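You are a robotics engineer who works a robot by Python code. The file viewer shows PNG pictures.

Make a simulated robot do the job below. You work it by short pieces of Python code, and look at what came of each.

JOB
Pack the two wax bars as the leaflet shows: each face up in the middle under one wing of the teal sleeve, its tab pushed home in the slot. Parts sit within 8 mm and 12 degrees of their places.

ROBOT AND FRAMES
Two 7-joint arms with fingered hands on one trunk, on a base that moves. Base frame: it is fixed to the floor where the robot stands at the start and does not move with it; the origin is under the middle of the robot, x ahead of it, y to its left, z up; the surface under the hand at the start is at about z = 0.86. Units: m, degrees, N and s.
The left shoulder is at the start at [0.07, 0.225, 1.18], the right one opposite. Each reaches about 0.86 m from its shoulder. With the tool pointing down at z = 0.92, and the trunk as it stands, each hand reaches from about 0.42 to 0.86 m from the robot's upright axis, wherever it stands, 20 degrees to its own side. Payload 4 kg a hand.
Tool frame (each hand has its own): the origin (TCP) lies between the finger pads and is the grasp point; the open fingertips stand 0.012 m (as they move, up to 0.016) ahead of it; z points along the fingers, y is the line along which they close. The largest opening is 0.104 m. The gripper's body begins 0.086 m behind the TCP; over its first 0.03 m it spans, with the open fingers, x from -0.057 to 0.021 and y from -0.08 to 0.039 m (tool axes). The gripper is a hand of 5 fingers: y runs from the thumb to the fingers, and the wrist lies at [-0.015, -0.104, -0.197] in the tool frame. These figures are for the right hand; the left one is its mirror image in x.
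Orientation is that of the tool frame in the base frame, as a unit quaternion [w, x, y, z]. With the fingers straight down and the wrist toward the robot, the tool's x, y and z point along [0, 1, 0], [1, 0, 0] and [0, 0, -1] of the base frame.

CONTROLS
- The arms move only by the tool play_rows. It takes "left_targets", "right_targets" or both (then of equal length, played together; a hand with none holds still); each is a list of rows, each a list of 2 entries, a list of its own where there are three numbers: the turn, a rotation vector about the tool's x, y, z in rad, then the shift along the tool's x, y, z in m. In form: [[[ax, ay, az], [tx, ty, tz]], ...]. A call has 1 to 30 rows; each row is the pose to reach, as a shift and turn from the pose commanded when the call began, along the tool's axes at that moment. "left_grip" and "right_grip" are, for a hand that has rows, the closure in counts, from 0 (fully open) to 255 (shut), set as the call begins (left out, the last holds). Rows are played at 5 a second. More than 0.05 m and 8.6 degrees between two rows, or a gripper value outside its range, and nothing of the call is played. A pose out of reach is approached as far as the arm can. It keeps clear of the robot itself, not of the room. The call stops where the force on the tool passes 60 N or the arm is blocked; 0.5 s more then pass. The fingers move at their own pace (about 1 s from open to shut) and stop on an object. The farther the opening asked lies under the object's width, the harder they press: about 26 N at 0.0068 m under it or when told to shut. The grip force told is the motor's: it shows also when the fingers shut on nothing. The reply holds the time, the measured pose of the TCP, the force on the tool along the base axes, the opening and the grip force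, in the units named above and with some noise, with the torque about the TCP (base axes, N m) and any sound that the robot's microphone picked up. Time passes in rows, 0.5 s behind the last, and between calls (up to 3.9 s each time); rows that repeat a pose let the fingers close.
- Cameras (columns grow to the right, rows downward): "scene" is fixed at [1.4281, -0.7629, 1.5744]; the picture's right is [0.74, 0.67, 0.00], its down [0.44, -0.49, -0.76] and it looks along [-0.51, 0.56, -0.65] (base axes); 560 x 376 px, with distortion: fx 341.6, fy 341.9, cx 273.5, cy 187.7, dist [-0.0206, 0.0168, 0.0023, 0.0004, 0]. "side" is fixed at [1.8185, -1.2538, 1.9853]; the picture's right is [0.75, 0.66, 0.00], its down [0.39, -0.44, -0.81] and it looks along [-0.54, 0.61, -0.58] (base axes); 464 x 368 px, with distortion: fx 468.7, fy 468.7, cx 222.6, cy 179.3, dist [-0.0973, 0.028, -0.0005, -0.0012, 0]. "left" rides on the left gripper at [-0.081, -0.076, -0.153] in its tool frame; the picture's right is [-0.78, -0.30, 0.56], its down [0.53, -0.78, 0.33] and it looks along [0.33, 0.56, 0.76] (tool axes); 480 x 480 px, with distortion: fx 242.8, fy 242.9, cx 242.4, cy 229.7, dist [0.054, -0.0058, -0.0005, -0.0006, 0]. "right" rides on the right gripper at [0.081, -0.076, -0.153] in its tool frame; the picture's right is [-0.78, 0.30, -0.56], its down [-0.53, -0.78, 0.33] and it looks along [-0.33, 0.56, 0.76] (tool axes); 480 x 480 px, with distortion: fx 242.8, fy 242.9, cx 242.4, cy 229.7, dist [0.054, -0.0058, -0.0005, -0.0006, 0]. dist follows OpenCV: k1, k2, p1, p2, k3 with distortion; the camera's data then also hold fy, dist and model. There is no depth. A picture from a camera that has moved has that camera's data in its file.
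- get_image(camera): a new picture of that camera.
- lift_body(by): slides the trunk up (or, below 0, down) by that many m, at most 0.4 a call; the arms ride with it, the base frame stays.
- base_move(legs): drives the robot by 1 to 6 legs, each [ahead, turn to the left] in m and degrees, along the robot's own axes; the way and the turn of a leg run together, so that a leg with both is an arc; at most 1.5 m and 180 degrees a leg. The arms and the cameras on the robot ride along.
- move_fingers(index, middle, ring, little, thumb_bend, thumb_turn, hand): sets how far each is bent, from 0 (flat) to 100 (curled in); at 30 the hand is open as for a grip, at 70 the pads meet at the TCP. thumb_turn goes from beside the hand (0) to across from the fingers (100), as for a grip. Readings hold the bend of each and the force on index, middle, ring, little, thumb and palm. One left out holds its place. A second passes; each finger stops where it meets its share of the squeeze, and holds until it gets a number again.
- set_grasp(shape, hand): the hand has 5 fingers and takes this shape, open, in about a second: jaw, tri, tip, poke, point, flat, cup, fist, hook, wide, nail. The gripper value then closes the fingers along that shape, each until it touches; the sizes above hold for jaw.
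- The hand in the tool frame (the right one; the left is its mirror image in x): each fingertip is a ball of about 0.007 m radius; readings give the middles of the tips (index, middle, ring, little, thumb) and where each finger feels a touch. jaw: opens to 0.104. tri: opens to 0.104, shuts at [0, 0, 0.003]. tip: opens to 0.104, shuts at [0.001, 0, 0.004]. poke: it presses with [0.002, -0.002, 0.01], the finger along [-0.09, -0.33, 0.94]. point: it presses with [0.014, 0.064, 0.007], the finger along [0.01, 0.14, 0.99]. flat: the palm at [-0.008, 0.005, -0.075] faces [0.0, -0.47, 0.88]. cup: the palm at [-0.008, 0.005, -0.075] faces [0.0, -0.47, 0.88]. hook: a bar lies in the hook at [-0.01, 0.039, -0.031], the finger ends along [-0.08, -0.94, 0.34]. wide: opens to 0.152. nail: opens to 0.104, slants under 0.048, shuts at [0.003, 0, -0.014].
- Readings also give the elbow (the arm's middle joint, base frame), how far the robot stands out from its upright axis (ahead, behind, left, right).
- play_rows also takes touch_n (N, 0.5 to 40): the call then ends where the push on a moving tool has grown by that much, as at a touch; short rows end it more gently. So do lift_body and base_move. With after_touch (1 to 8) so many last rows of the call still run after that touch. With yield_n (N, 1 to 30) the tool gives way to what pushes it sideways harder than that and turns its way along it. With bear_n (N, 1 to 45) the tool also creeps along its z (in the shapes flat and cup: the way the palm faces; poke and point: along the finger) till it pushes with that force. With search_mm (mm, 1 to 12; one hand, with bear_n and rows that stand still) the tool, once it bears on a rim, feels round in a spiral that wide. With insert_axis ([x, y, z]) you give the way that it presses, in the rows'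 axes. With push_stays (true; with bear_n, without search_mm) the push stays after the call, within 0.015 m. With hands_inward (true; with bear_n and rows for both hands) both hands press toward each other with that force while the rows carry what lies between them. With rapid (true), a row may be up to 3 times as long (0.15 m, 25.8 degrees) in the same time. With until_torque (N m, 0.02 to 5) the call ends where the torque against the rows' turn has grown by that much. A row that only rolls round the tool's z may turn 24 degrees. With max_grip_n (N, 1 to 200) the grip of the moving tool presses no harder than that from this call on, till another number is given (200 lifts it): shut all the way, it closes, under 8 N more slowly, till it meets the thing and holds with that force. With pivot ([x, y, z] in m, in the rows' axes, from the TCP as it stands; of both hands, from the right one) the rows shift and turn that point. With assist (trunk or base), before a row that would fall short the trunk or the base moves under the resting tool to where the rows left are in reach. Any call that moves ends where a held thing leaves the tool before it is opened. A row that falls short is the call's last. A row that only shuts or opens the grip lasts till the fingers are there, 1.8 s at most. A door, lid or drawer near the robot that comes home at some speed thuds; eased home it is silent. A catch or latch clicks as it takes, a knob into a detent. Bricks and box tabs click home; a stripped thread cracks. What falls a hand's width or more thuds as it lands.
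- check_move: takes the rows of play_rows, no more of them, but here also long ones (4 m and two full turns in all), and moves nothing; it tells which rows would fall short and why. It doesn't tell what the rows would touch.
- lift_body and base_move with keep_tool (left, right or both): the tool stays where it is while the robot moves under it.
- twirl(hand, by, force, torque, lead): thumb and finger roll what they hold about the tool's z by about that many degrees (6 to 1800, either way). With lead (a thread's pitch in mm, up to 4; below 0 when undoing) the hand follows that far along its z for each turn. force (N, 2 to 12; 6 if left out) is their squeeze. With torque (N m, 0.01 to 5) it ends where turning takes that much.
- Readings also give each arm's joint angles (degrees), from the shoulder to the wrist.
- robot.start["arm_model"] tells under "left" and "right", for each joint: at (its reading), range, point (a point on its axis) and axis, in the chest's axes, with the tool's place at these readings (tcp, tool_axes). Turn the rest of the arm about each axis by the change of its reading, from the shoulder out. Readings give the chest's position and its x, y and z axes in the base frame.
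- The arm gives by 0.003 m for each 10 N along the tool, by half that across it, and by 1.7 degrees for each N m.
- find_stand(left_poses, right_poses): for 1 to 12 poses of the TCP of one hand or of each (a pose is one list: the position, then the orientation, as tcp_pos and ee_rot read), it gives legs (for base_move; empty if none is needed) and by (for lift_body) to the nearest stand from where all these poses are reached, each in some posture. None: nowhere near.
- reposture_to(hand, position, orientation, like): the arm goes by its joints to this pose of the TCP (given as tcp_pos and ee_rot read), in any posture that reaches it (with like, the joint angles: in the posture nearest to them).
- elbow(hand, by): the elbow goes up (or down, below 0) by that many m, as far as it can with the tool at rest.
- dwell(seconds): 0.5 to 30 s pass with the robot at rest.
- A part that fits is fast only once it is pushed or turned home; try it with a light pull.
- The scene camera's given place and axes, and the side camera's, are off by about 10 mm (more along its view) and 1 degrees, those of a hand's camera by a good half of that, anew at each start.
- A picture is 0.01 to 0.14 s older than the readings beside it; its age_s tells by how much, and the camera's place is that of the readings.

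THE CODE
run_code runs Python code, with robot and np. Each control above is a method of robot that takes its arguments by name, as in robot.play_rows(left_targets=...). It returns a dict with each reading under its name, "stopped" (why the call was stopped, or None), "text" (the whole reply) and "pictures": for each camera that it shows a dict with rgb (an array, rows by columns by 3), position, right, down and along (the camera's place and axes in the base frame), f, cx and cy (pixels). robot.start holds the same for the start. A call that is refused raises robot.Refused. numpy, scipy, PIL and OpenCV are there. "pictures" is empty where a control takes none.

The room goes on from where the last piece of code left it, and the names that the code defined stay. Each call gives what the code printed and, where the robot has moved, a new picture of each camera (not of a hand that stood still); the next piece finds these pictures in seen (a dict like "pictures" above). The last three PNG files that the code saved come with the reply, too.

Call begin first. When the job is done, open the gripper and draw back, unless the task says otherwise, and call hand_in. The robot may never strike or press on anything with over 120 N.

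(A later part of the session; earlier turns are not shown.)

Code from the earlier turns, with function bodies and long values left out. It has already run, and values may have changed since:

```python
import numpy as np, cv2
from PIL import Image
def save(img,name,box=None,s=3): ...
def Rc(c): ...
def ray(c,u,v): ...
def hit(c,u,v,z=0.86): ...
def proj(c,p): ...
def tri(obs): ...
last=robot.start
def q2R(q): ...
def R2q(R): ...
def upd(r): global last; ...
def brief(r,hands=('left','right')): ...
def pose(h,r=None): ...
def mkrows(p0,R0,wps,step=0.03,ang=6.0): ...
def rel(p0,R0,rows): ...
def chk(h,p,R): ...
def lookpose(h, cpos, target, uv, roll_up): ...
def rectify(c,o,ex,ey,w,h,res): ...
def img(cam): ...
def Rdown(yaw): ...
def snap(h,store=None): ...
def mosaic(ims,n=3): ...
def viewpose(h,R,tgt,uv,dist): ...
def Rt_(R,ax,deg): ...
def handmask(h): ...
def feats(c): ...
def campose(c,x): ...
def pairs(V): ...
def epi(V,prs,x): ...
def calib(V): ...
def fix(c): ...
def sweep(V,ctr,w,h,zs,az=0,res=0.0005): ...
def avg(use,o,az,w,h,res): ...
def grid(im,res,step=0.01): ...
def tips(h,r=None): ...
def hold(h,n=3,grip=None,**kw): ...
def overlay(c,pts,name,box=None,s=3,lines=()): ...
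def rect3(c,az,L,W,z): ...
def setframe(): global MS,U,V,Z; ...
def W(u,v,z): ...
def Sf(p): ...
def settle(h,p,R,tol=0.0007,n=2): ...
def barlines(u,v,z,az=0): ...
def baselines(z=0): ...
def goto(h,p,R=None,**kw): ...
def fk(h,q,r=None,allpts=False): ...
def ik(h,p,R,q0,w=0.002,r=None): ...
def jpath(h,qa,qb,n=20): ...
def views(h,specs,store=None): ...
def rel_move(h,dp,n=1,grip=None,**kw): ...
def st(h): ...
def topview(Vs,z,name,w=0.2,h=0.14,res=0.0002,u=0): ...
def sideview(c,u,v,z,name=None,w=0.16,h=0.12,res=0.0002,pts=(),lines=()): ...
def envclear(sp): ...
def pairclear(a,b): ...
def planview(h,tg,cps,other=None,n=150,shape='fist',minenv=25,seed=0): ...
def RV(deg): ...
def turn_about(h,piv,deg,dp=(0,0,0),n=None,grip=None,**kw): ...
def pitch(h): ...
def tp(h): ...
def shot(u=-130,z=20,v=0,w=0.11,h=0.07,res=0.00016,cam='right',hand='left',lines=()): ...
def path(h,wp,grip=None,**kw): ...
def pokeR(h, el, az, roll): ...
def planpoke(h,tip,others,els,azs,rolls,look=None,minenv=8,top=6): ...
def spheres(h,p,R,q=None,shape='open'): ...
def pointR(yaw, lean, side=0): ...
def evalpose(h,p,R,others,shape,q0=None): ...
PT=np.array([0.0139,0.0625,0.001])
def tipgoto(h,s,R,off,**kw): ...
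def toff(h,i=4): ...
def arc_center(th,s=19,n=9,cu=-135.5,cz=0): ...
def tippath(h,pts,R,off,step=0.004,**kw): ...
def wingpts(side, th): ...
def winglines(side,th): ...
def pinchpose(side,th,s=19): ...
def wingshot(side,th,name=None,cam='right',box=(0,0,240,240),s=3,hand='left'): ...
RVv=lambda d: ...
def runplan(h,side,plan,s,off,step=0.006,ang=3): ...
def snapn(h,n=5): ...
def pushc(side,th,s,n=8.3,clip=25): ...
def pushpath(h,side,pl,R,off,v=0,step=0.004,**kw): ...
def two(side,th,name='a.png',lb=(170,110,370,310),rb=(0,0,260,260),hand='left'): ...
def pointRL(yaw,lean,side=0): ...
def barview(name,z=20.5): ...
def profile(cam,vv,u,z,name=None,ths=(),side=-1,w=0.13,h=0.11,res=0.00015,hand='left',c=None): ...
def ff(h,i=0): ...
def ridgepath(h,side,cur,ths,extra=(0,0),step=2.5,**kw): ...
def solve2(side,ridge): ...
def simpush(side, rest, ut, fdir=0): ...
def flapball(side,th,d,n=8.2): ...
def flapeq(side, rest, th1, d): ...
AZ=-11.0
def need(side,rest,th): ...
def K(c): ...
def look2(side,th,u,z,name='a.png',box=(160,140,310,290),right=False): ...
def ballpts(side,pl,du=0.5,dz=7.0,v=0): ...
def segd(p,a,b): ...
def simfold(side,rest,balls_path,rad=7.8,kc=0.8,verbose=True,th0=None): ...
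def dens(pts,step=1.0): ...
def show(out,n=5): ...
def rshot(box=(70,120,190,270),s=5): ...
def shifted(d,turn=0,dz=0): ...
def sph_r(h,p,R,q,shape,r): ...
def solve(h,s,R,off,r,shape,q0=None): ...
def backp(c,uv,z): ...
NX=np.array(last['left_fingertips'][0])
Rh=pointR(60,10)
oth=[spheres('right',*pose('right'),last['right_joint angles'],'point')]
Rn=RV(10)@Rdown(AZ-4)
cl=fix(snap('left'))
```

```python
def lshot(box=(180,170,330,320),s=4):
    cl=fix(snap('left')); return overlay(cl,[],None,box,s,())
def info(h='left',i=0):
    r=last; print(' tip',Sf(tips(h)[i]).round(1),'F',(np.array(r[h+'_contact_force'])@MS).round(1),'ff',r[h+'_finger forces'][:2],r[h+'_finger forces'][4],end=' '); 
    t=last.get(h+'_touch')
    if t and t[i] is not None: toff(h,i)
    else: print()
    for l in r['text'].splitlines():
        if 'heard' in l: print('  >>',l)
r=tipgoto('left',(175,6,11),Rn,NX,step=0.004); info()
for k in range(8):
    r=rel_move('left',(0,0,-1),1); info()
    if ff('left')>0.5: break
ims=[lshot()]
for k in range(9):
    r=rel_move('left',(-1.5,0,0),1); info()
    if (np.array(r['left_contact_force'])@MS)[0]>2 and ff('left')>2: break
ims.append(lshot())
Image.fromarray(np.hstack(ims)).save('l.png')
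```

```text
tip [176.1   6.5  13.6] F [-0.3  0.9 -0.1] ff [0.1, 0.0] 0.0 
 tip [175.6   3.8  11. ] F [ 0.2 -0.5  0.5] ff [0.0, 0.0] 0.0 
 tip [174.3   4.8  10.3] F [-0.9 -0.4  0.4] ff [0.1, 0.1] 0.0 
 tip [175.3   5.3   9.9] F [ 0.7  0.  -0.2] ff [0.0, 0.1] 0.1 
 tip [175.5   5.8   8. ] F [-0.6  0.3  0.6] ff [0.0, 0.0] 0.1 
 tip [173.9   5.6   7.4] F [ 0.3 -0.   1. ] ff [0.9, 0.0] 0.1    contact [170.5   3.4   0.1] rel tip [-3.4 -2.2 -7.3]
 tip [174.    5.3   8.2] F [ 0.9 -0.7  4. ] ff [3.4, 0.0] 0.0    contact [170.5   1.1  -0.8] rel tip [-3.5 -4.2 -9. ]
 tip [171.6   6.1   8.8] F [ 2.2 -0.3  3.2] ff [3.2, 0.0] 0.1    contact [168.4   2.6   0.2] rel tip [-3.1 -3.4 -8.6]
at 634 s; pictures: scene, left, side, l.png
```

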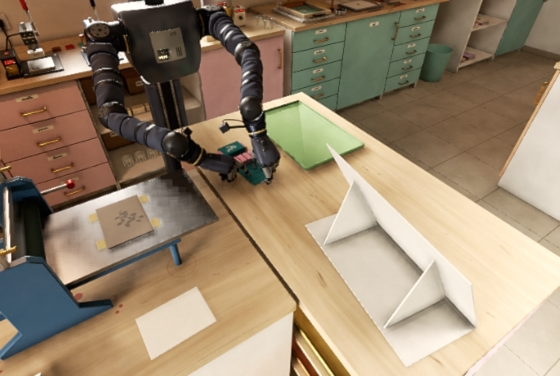

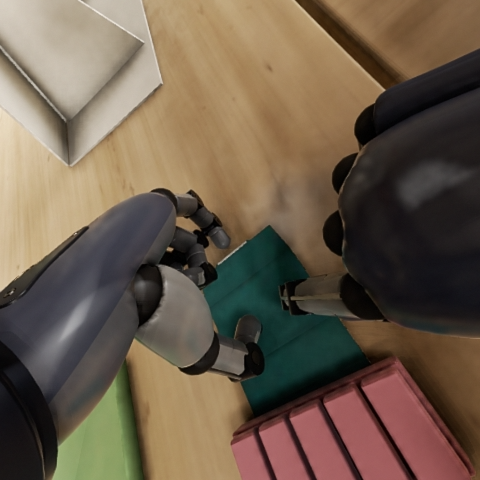

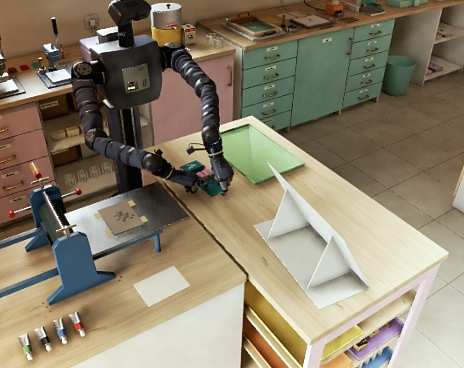

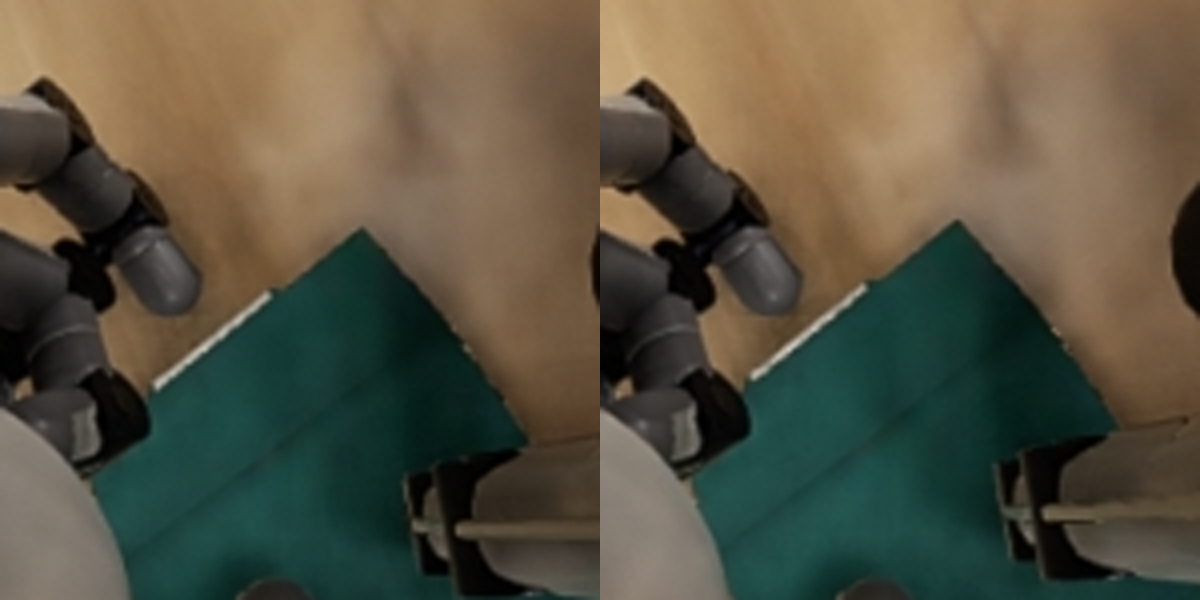

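```python
def still(h='left',n=3):
    return hold(h,n)
ims=[]
for k in range(6):
    r=path('left',[(-1.3,0,0.1)]*3); info()
    if k%2==1: ims.append(lshot())
    if (np.array(r['left_contact_force'])@MS)[0]>3: break
ims.append(lshot())
Image.fromarray(np.hstack(ims[-3:])).save('l.png')
```

```text
tip [168.2   6.4   8.8] F [1.3 0.5 2.1] ff [1.6, 0.0] 0.1    contact [166.3   3.4   0.3] rel tip [-1.8 -3.  -8.5]
 tip [166.6   5.    8.1] F [ 0.1 -1.   2.8] ff [2.9, 0.0] 0.1    contact [164.7   1.5   0.2] rel tip [-1.9 -3.5 -7.9]
 tip [167.6   4.1   7.4] F [-0.2 -1.1  0.8] ff [1.9, 0.0] 0.0    contact [163.2   1.3  -1. ] rel tip [-4.4 -2.8 -8.5]
 tip [166.    4.7   9.3] F [ 0.1 -0.8  2.4] ff [2.3, 0.0] 0.0    contact [163.    2.5   0.1] rel tip [-3.1 -2.2 -9.2]
 tip [164.9   4.    8.6] F [0.7 0.7 1.1] ff [1.7, 0.0] 0.1    contact [161.3   3.9   2.5] rel tip [-3.5 -0.2 -6.2]
 tip [163.4   4.2   8. ] F [ 2.6 -2.   2.6] ff [3.0, 0.0] 0.0    contact [161.3   3.1  -0.4] rel tip [-2.2 -1.2 -8.4]
at 639 s; pictures: scene, left, side, l.png
```

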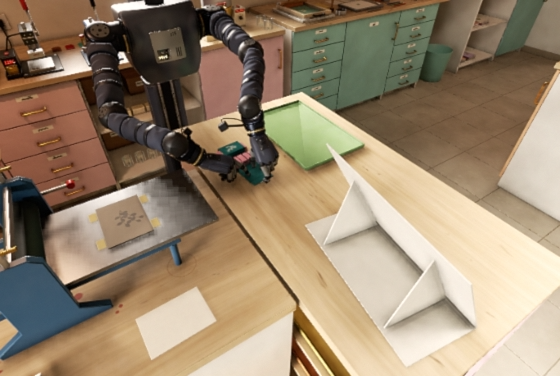

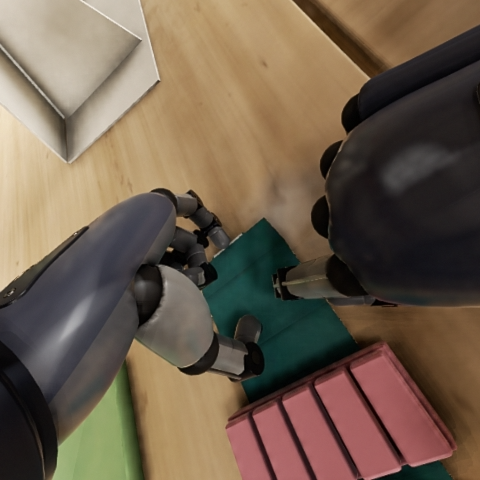

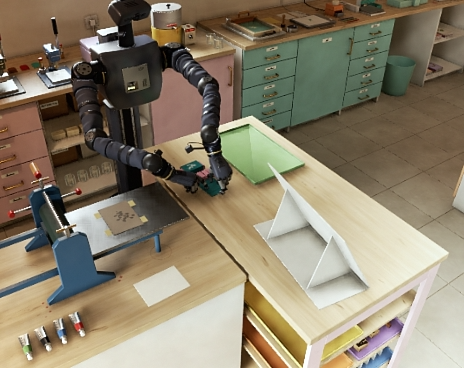

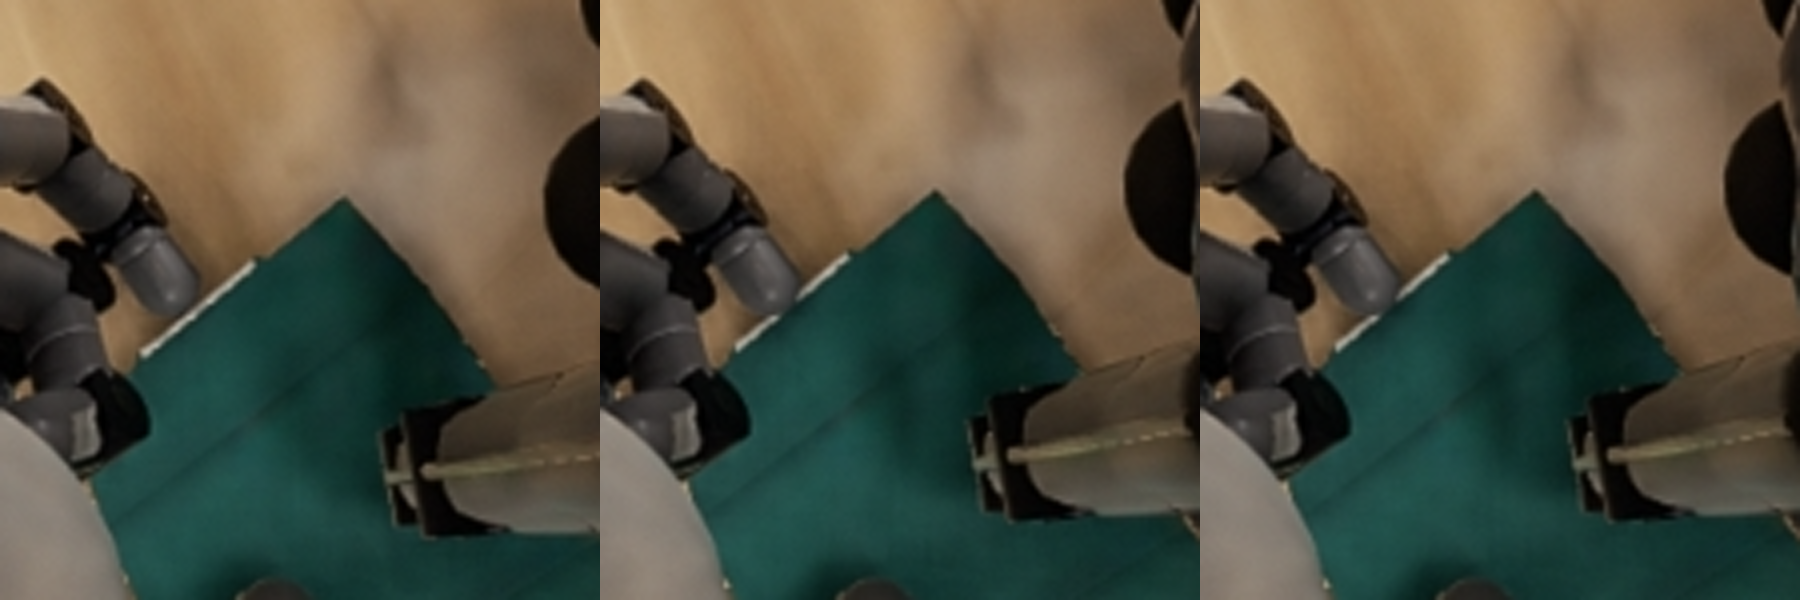

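```python
r=path('left',[(-1.2,0,0.0)]*3); info()
phi=0.
def arcstep(dphi,push=0.0,Rr=27.):
    global phi
    a,b=np.radians(phi),np.radians(phi+dphi)
    du=Rr*(np.cos(b)-np.cos(a))-push*np.cos(b); dz=Rr*(np.sin(b)-np.sin(a))-push*np.sin(b)
    phi+=dphi
    return path('left',[(du/2,0,dz/2),(du,0,dz),(du,0,dz)])
ims=[]
for k in range(4):
    f=ff('left'); r=arcstep(4.5,0.5 if f<3 else (-0.3 if f>6 else 0)); print(phi,end=''); info()
    if k in(1,3): ims.append(lshot())
    if ff('left')<0.6: break
Image.fromarray(np.hstack(ims+[lshot()])).save('l.png')
```

```text
tip [163.4   5.2   8.3] F [ 3.6 -1.4  1. ] ff [4.4, 0.1] 0.0    contact [161.    3.5   0.7] rel tip [-2.5 -1.7 -7.6]
4.5 tip [165.2   4.6   8.6] F [ 4.7 -1.  -0.2] ff [5.2, 0.0] 0.1    contact [162.8   3.7   0.8] rel tip [-2.4 -0.9 -7.8]
9.0 tip [163.6   6.7  11.9] F [ 5.9 -1.1 -0.2] ff [6.1, 0.1] 0.0    contact [160.9   3.    3.3] rel tip [-2.7 -3.7 -8.6]
13.5 tip [163.1   6.3  13.9] F [ 5.1 -0.2 -0.1] ff [5.1, 0.0] 0.1    contact [160.    3.1   6.4] rel tip [-3.1 -3.1 -7.5]
18.0 tip [161.7   7.1  15.8] F [ 4.6 -0.3  0.2] ff [4.5, 0.0] 0.1    contact [159.3   3.7   7.5] rel tip [-2.4 -3.4 -8.3]
at 644 s; pictures: scene, right, left, side, l.png
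```

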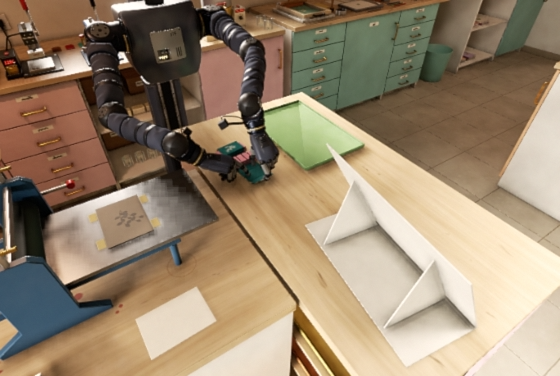

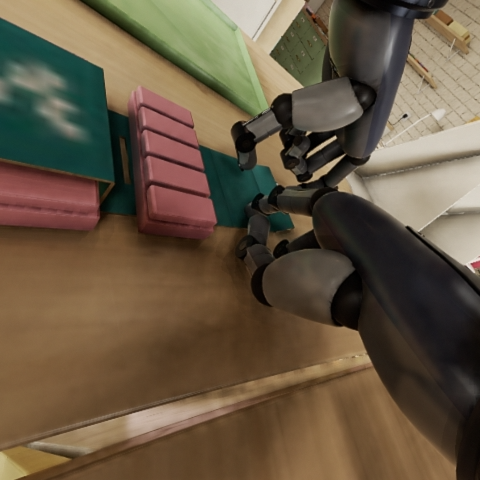

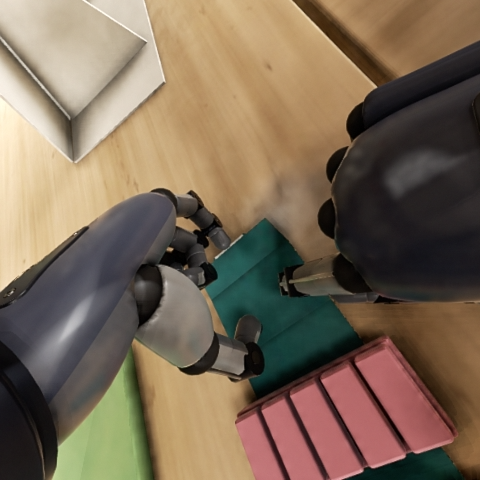

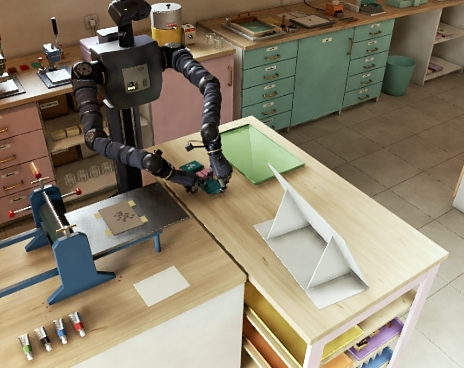

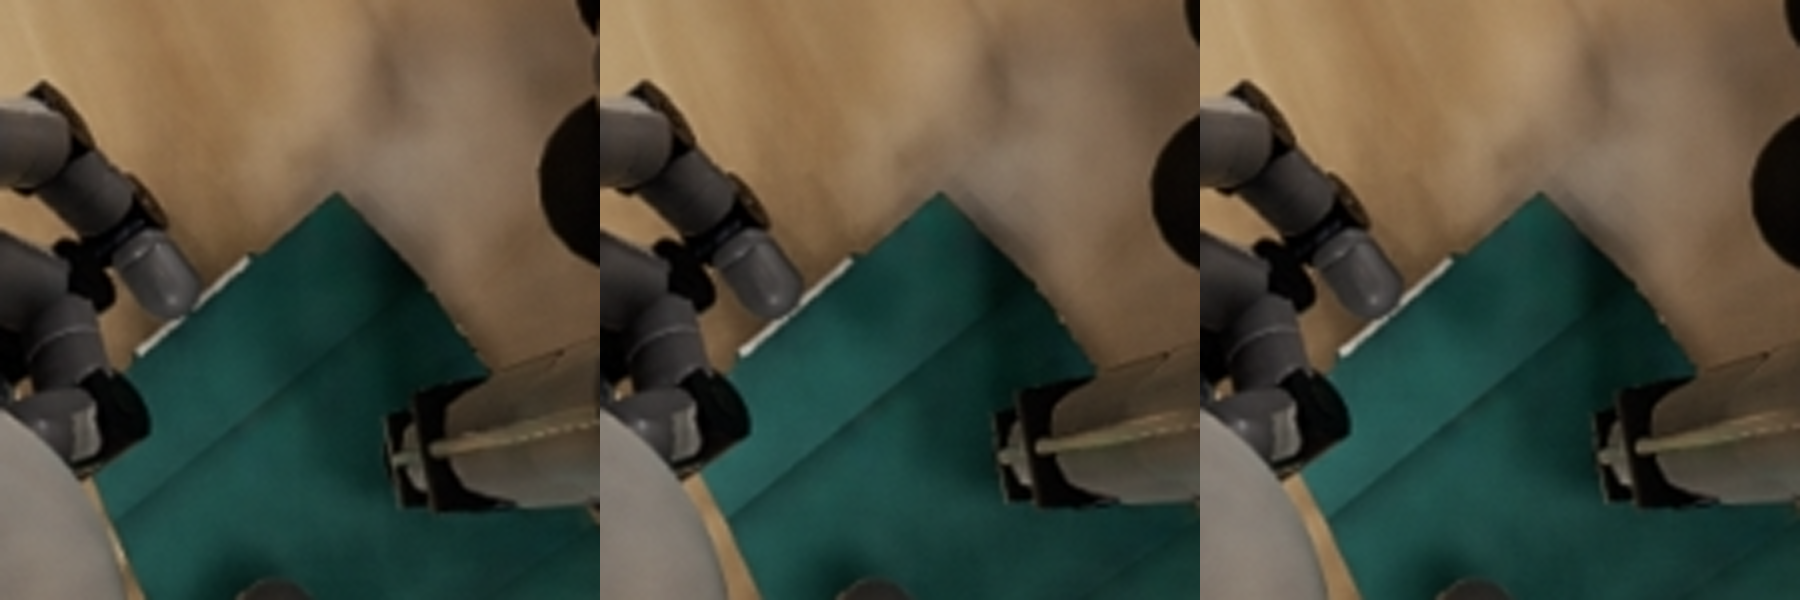

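```python
ims=[]
for k in range(11):
    f=ff('left'); r=arcstep(5.2,0.5 if f<3 else (-0.4 if f>5.5 else 0)); print(round(phi),end=''); info()
    if k in(3,7): ims.append(lshot())
    if ff('left')<0.6: break
Image.fromarray(np.hstack(ims+[lshot()])).save('l.png'); st('right')
```

```text
23 tip [161.7   7.2  20.4] F [ 3.6 -0.5  0.1] ff [3.8, 0.1] 0.0    contact [159.3   4.1  12.3] rel tip [-2.4 -3.1 -8.1]
28 tip [160.6   6.1  21.6] F [ 4.5 -0.8  0.9] ff [3.8, 0.0] 0.1    contact [158.3   2.8  13.9] rel tip [-2.2 -3.4 -7.7]
34 tip [159.2   6.3  23.1] F [2.9 0.4 0.6] ff [4.1, 0.0] 0.0    contact [156.6   3.2  14.2] rel tip [-2.6 -3.1 -8.9]
39 tip [159.3   6.4  24.5] F [ 4.5 -0.1  1.4] ff [3.9, 0.0] 0.1    contact [156.4   2.5  16.6] rel tip [-3.  -3.9 -7.9]
44 tip [156.5   6.3  26.2] F [ 3.6 -1.   2.1] ff [4.4, 0.1] 0.0    contact [153.    2.9  18.7] rel tip [-3.5 -3.4 -7.5]
49 tip [152.2   6.3  28.9] F [ 0.2 -0.6  0.1] ff [0.0, 0.0] 0.1 
right tcp [ 89.3 -83.1  -7.2] F [-1.1  0.2 11.9] ff [12.2, 0.0, 0.1, 0.0, 0.0, 0.0] w 0.0 q [58.5, 15.6, -46.3, 52.2, 81.0, -59.0, -49.5]
at 649 s; pictures: scene, left, side, l.png
```

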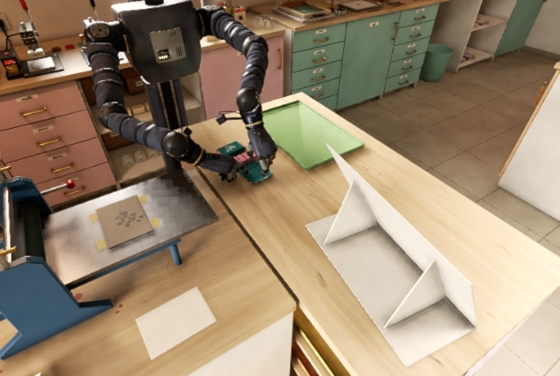

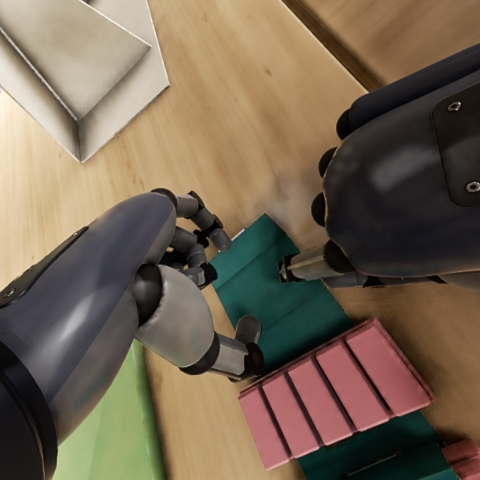

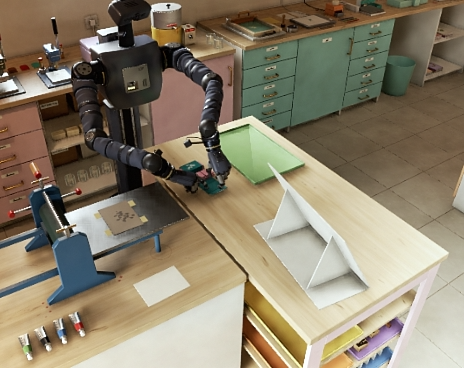

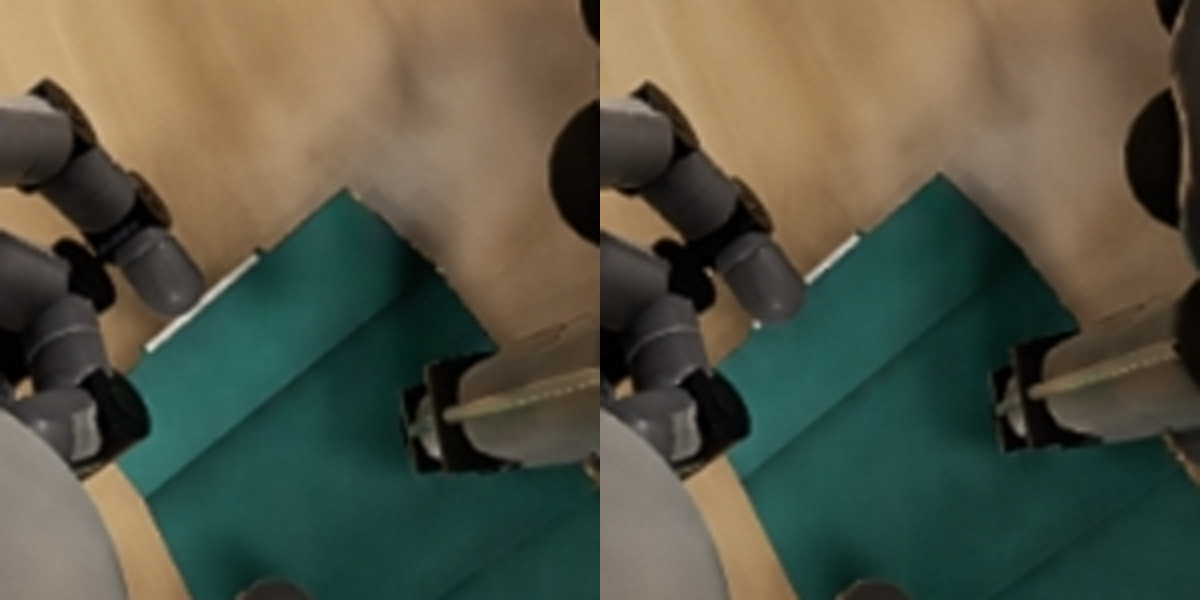

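```python
def winglines2(side,th):
    q=wingpts(side,th); hw=[42,42,42,39,17.5]
    L=[W(q[i][0],hw[i],q[i][1]) for i in range(4)]+[W(q[3][0],17.5,q[3][1]),W(q[4][0],17.5,q[4][1]),W(q[4][0],-17.5,q[4][1]),W(q[3][0],-17.5,q[3][1])]+[W(q[i][0],-hw[i],q[i][1]) for i in (3,2,1,0)]
    return [np.array(L),np.array([W(q[1][0],42,q[1][1]),W(q[1][0],-42,q[1][1])]),np.array([W(q[2][0],42,q[2][1]),W(q[2][0],-42,q[2][1])])]
r=tipgoto('left',(176,6,28),Rn,NX,step=0.01)
cl=fix(snap('left')); cr=fix(snap('right'))
a=[overlay(cl,[],None,(190,200,340,350),4,winglines2(1,(0,0,t))) for t in (10,20,30)]
b=[overlay(cr,[],None,(230,150,305,240),8,winglines2(1,(0,0,t)))[:600] for t in (10,20,30)]
Image.fromarray(np.vstack([np.hstack(a),np.hstack(b)])).save('l.png')
```

```text
at 650 s; pictures: scene, right, left, side, l.png
```

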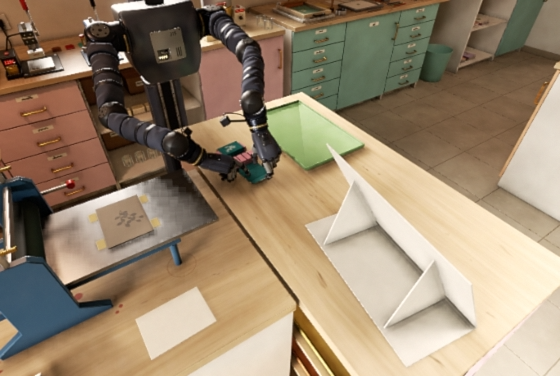

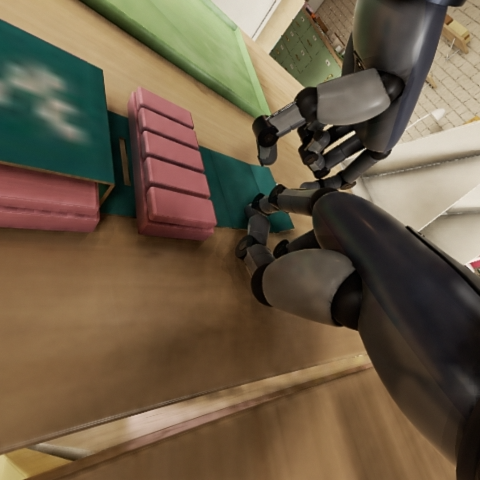

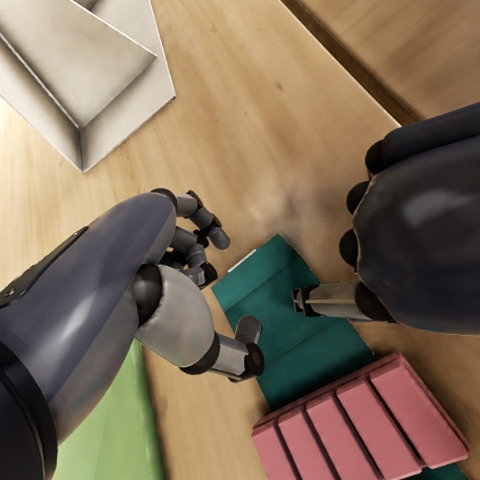

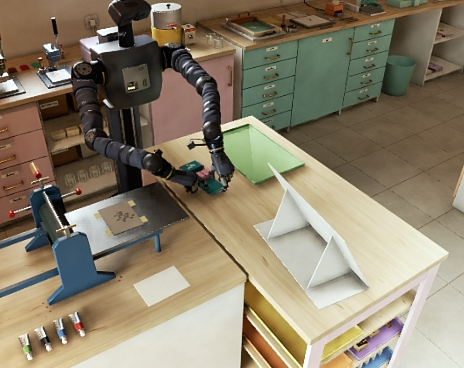

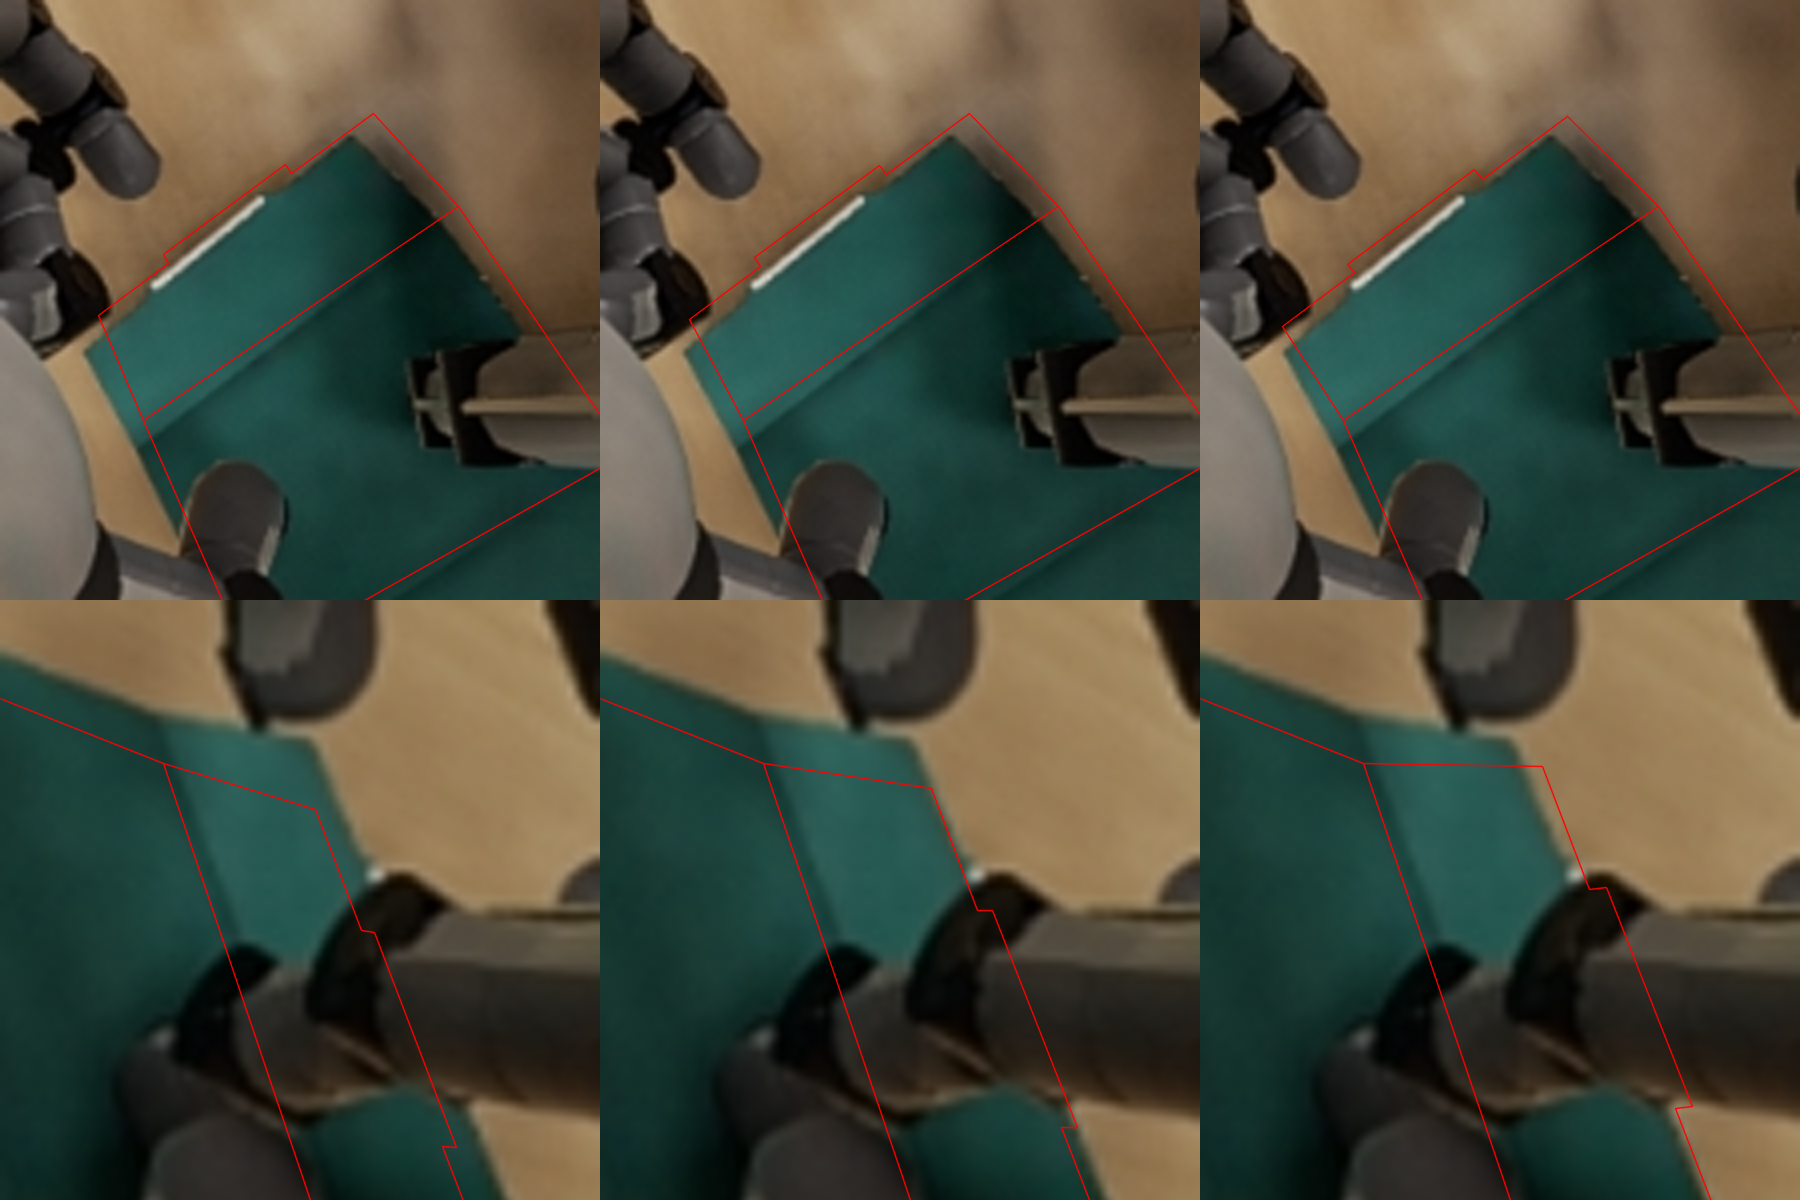

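```python
def fb(phi,s=21,uc=134.,n=8.0):
    a=np.radians(phi); return (uc+s*np.cos(a)+n*np.sin(a),8,-0.4+s*np.sin(a)-n*np.cos(a))
r=tippath('left',[(175,8,14),(173,8,10)],Rn,NX,step=0.004); info()
for k in range(5):
    r=rel_move('left',(0,0,-0.8),1); info()
    if ff('left')>0.3: break
z0=Sf(tips('left')[0])[2]
r=path('left',[(-2,0,0.3),(-4,0,0.5),(-6,0,0.6),(-8,0,0.8),(-10,0,1.0),(-12,0,1.3)]); info(); ims=[lshot()]
if ff('left')<5:
    r=tippath('left',[fb(p) for p in (47,55,62)],Rn,NX,step=0.002); info(); ims.append(lshot())
if 0.3<ff('left')<5:
    r=tippath('left',[fb(p) for p in (70,80,90)],Rn,NX,step=0.002); info(); ims.append(lshot())
Image.fromarray(np.hstack(ims)).save('l.png'); st('right')
```

```text
tip [171.6   6.3  10.5] F [-0.4 -0.3 -0.4] ff [0.0, 0.0] 0.0 
 tip [172.7   9.2   9.6] F [ 0.9 -0.8 -0.3] ff [0.1, 0.1] 0.1 
 tip [173.4   8.1   8.7] F [-0.4  0.3  0.3] ff [0.3, 0.0] 0.0 
 tip [173.2   7.5   8.6] F [ 0.  -0.2  1. ] ff [1.2, 0.0] 0.0    contact [170.8   3.8   0.7] rel tip [-2.3 -3.7 -7.8]
 tip [164.3   6.7   9.6] F [ 2.6 -0.8  1.2] ff [3.7, 0.1] 0.0    contact [159.7   5.2   7. ] rel tip [-4.6 -1.5 -2.6]
 tip [148.9   8.3  13.1] F [ 1.1  0.6 -1.7] ff [1.9, 0.0] 0.0    contact [145.    9.   16.1] rel tip [-3.9  0.6  2.9]
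 tip [141.4   7.   22.4] F [ 1.2 -0.3 -0.5] ff [1.6, 0.0] 0.0    contact [136.5   6.1  22.4] rel tip [-4.9 -0.9  0. ]
right tcp [ 89.8 -80.3  -6.9] F [-0.   0.2 12.6] ff [12.4, 0.0, 0.1, 0.1, 0.1, 0.0] w 0.096 q [58.5, 15.5, -46.3, 52.1, 81.1, -59.0, -49.7]
at 659 s; pictures: scene, left, side, l.png
```

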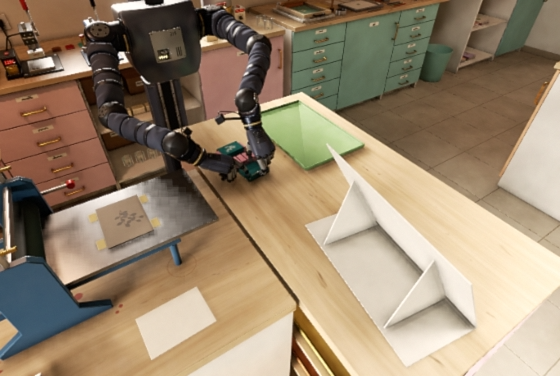

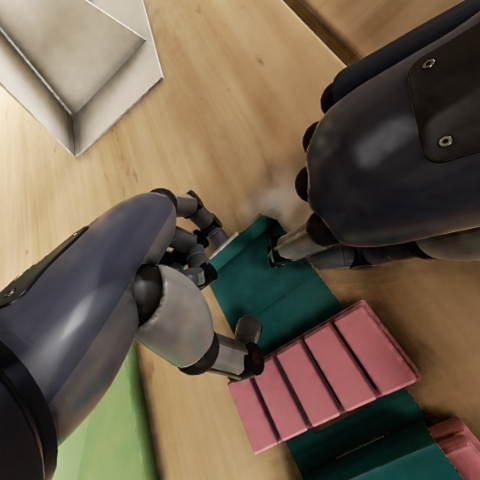

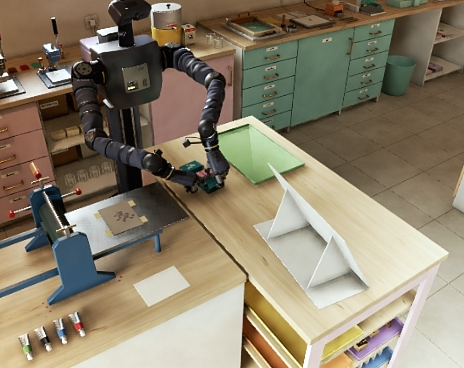

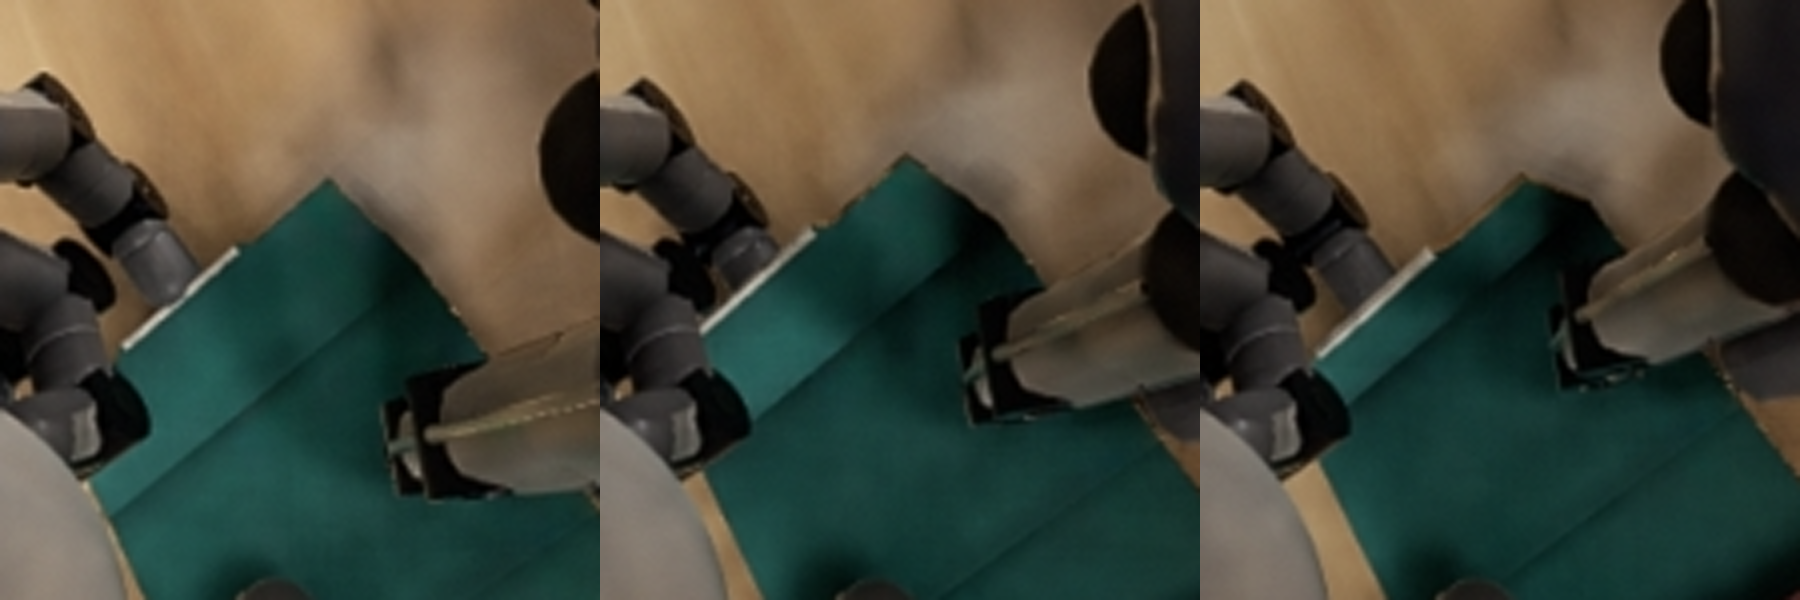

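```python
r=tippath('left',[fb(p,19.5) for p in (100,110,120)],Rn,NX,step=0.002); info(); ims=[lshot()]; crA=fix(snap('right'))
r=tippath('left',[fb(p,19.5) for p in (110,100,90,80)]+[(156,8,22),(165,20,45)],Rn,NX,step=0.004); info(); ims.append(lshot())
Image.fromarray(np.hstack(ims)).save('l.png'); st('right')
r=tippath('left',[(160,70,60)],Rn,NX,step=0.02)
cl=fix(snap('left')); cr=fix(snap('right')); print(Sf(cl['position']).round(),Sf(cr['position']).round())
a=grid(avg([cr],W(70,0,0),AZ,0.2,0.13,0.00025),0.00025); b=grid(avg([cl],W(70,0,0),AZ,0.2,0.13,0.00025),0.00025)
Image.fromarray(np.hstack([a,b])).save('t.png')
a=[overlay(c,[],None,(220,150,295,240),8,()) for c in (crA,cr)]
Image.fromarray(np.hstack(a)).save('r.png')
```

```text
tip [131.9   8.6  19.3] F [ 2.4 -0.2  2.4] ff [2.7, 0.0] 0.1    contact [128.5   5.8  11.8] rel tip [-3.4 -2.8 -7.5]
 tip [162.2  20.1  43.4] F [ 0.1 -0.2 -0.3] ff [0.1, 0.0] 0.0 
right tcp [ 89.5 -80.7  -6.7] F [-1.4  0.5 13. ] ff [12.1, 0.0, 0.0, 0.0, 0.1, 0.0] w 0.0 q [58.5, 15.6, -46.3, 52.2, 81.0, -59.0, -49.6]
[ 70.  -7. 220.] [ -34. -129.  124.]
at 665 s; pictures: scene, left, side, l.png, t.png, r.png
```

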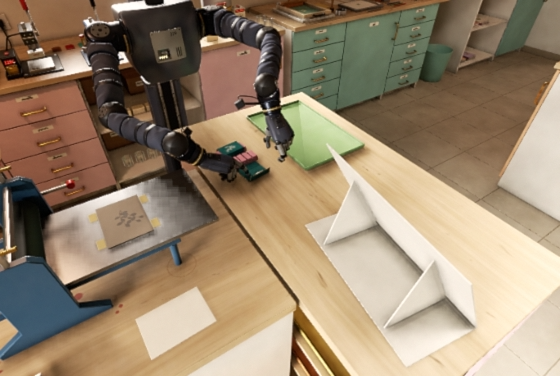

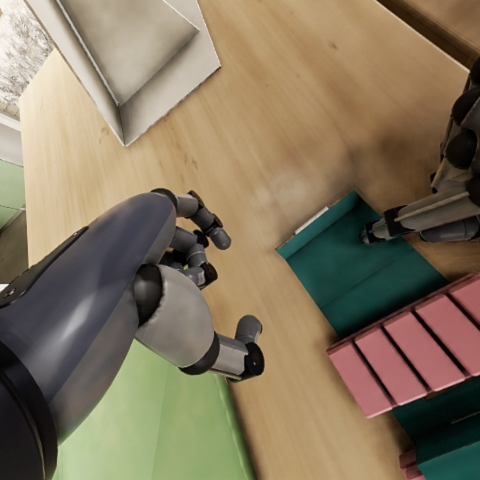

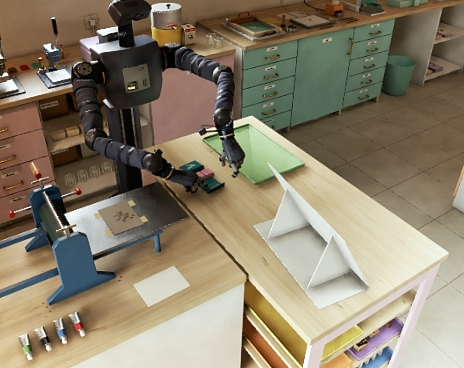

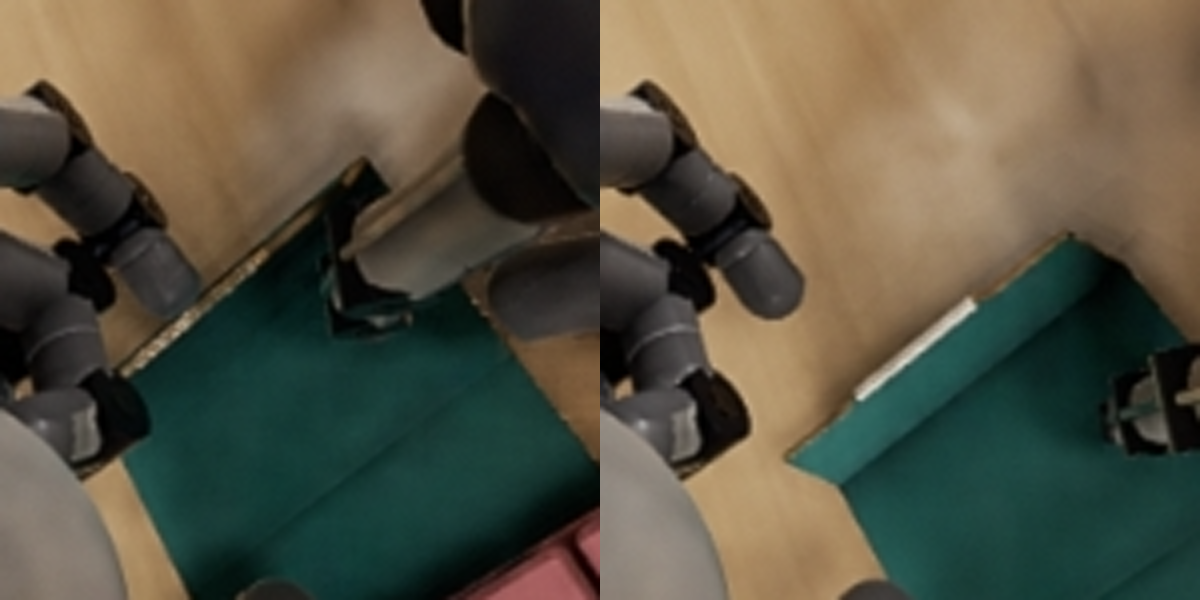

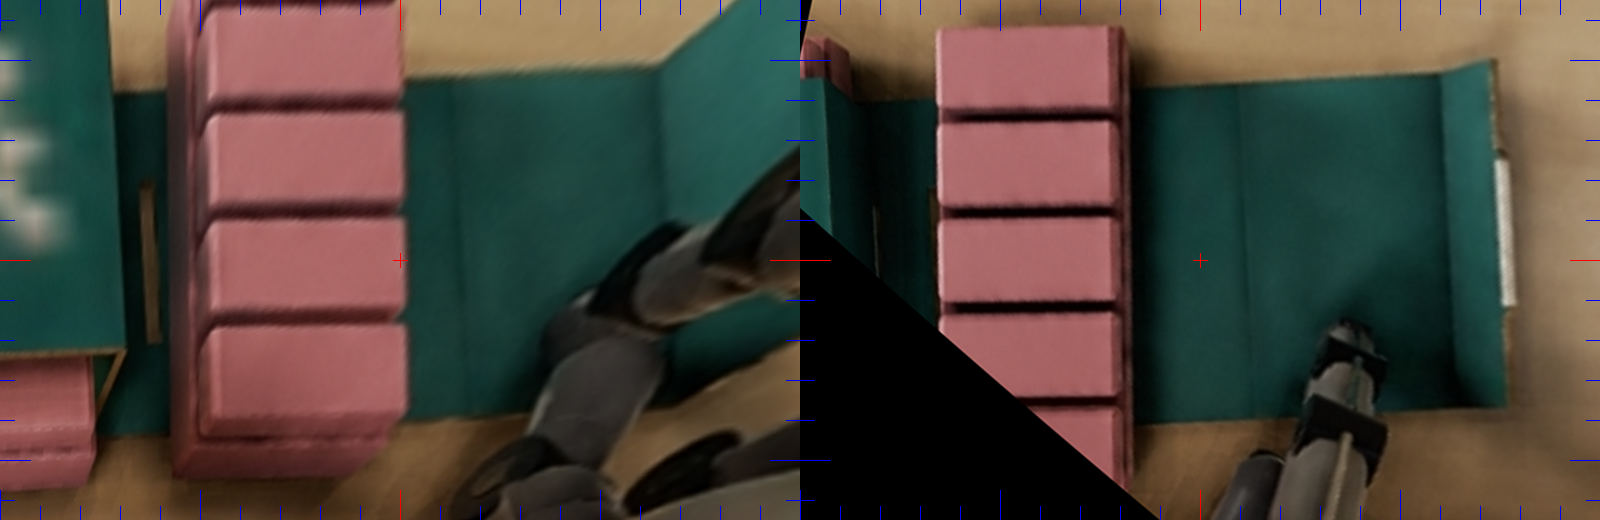

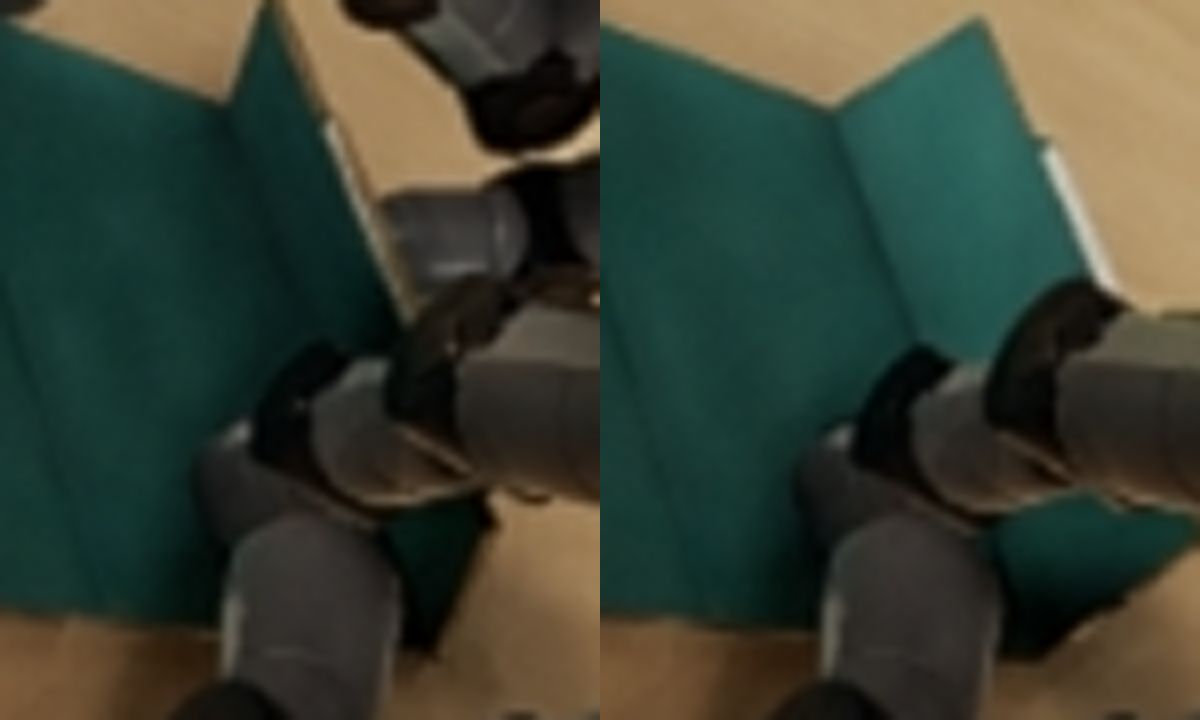

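```python
O=W(-1.0,-1.2,0); AZ=-8.3; setframe(); RS=Rdown(AZ); print(Sf(tips('right')[0]).round(1))
Rn=RV(10)@Rdown(AZ-4)
r=tippath('left',[(160,20,50),(158,4,30),(152,4,20)],Rn,NX,step=0.012); info()
pts=[(a,4,c) for a,b,c in [fb(p,20.5) for p in (80,90,100,110,118)]]+[(128.3,4,21.6)]
r=tippath('left',pts,Rn,NX,step=0.002); info(); crA=fix(snap('right')); ims=[lshot()]
r=tippath('left',pts[::-1][1:]+[(156,6,24),(165,20,45),(160,70,60)],Rn,NX,step=0.005); info()
cl=fix(snap('left')); cr=fix(snap('right')); print(Sf(cl['position']).round(),Sf(cr['position']).round())
a=grid(avg([cr],W(70,0,0),AZ,0.2,0.13,0.00025),0.00025); b=grid(avg([cl],W(70,0,0),AZ,0.2,0.13,0.00025),0.00025)
Image.fromarray(np.hstack([a,b])).save('t.png')
a=[overlay(crA,[],None,(220,140,295,240),8,winglines2(1,(0,0,125))),overlay(cr,[],None,(220,140,295,240),8,winglines2(1,(0,0,90))),overlay(cl,[],None,(265,180,365,280),8,winglines2(1,(0,0,90)))]
Image.fromarray(np.hstack(a)).save('r.png')
```

```text
[108.1 -25.3   5.7]
 tip [151.7   5.1  18.3] F [0.1 1.1 0.6] ff [0.0, 0.0] 0.0 
 tip [127.4   2.9  22.6] F [ 2.  -0.   1.4] ff [2.2, 0.0] 0.0    contact [125.2   0.1  14.6] rel tip [-2.3 -2.8 -8. ]
 tip [159.6  68.8  59.2] F [ 1.2  0.8 -2.1] ff [0.1, 0.0] 0.0 
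[ 73.  -7. 220.] [ -38. -126.  124.]
at 676 s; pictures: scene, left, side, t.png, r.png
```

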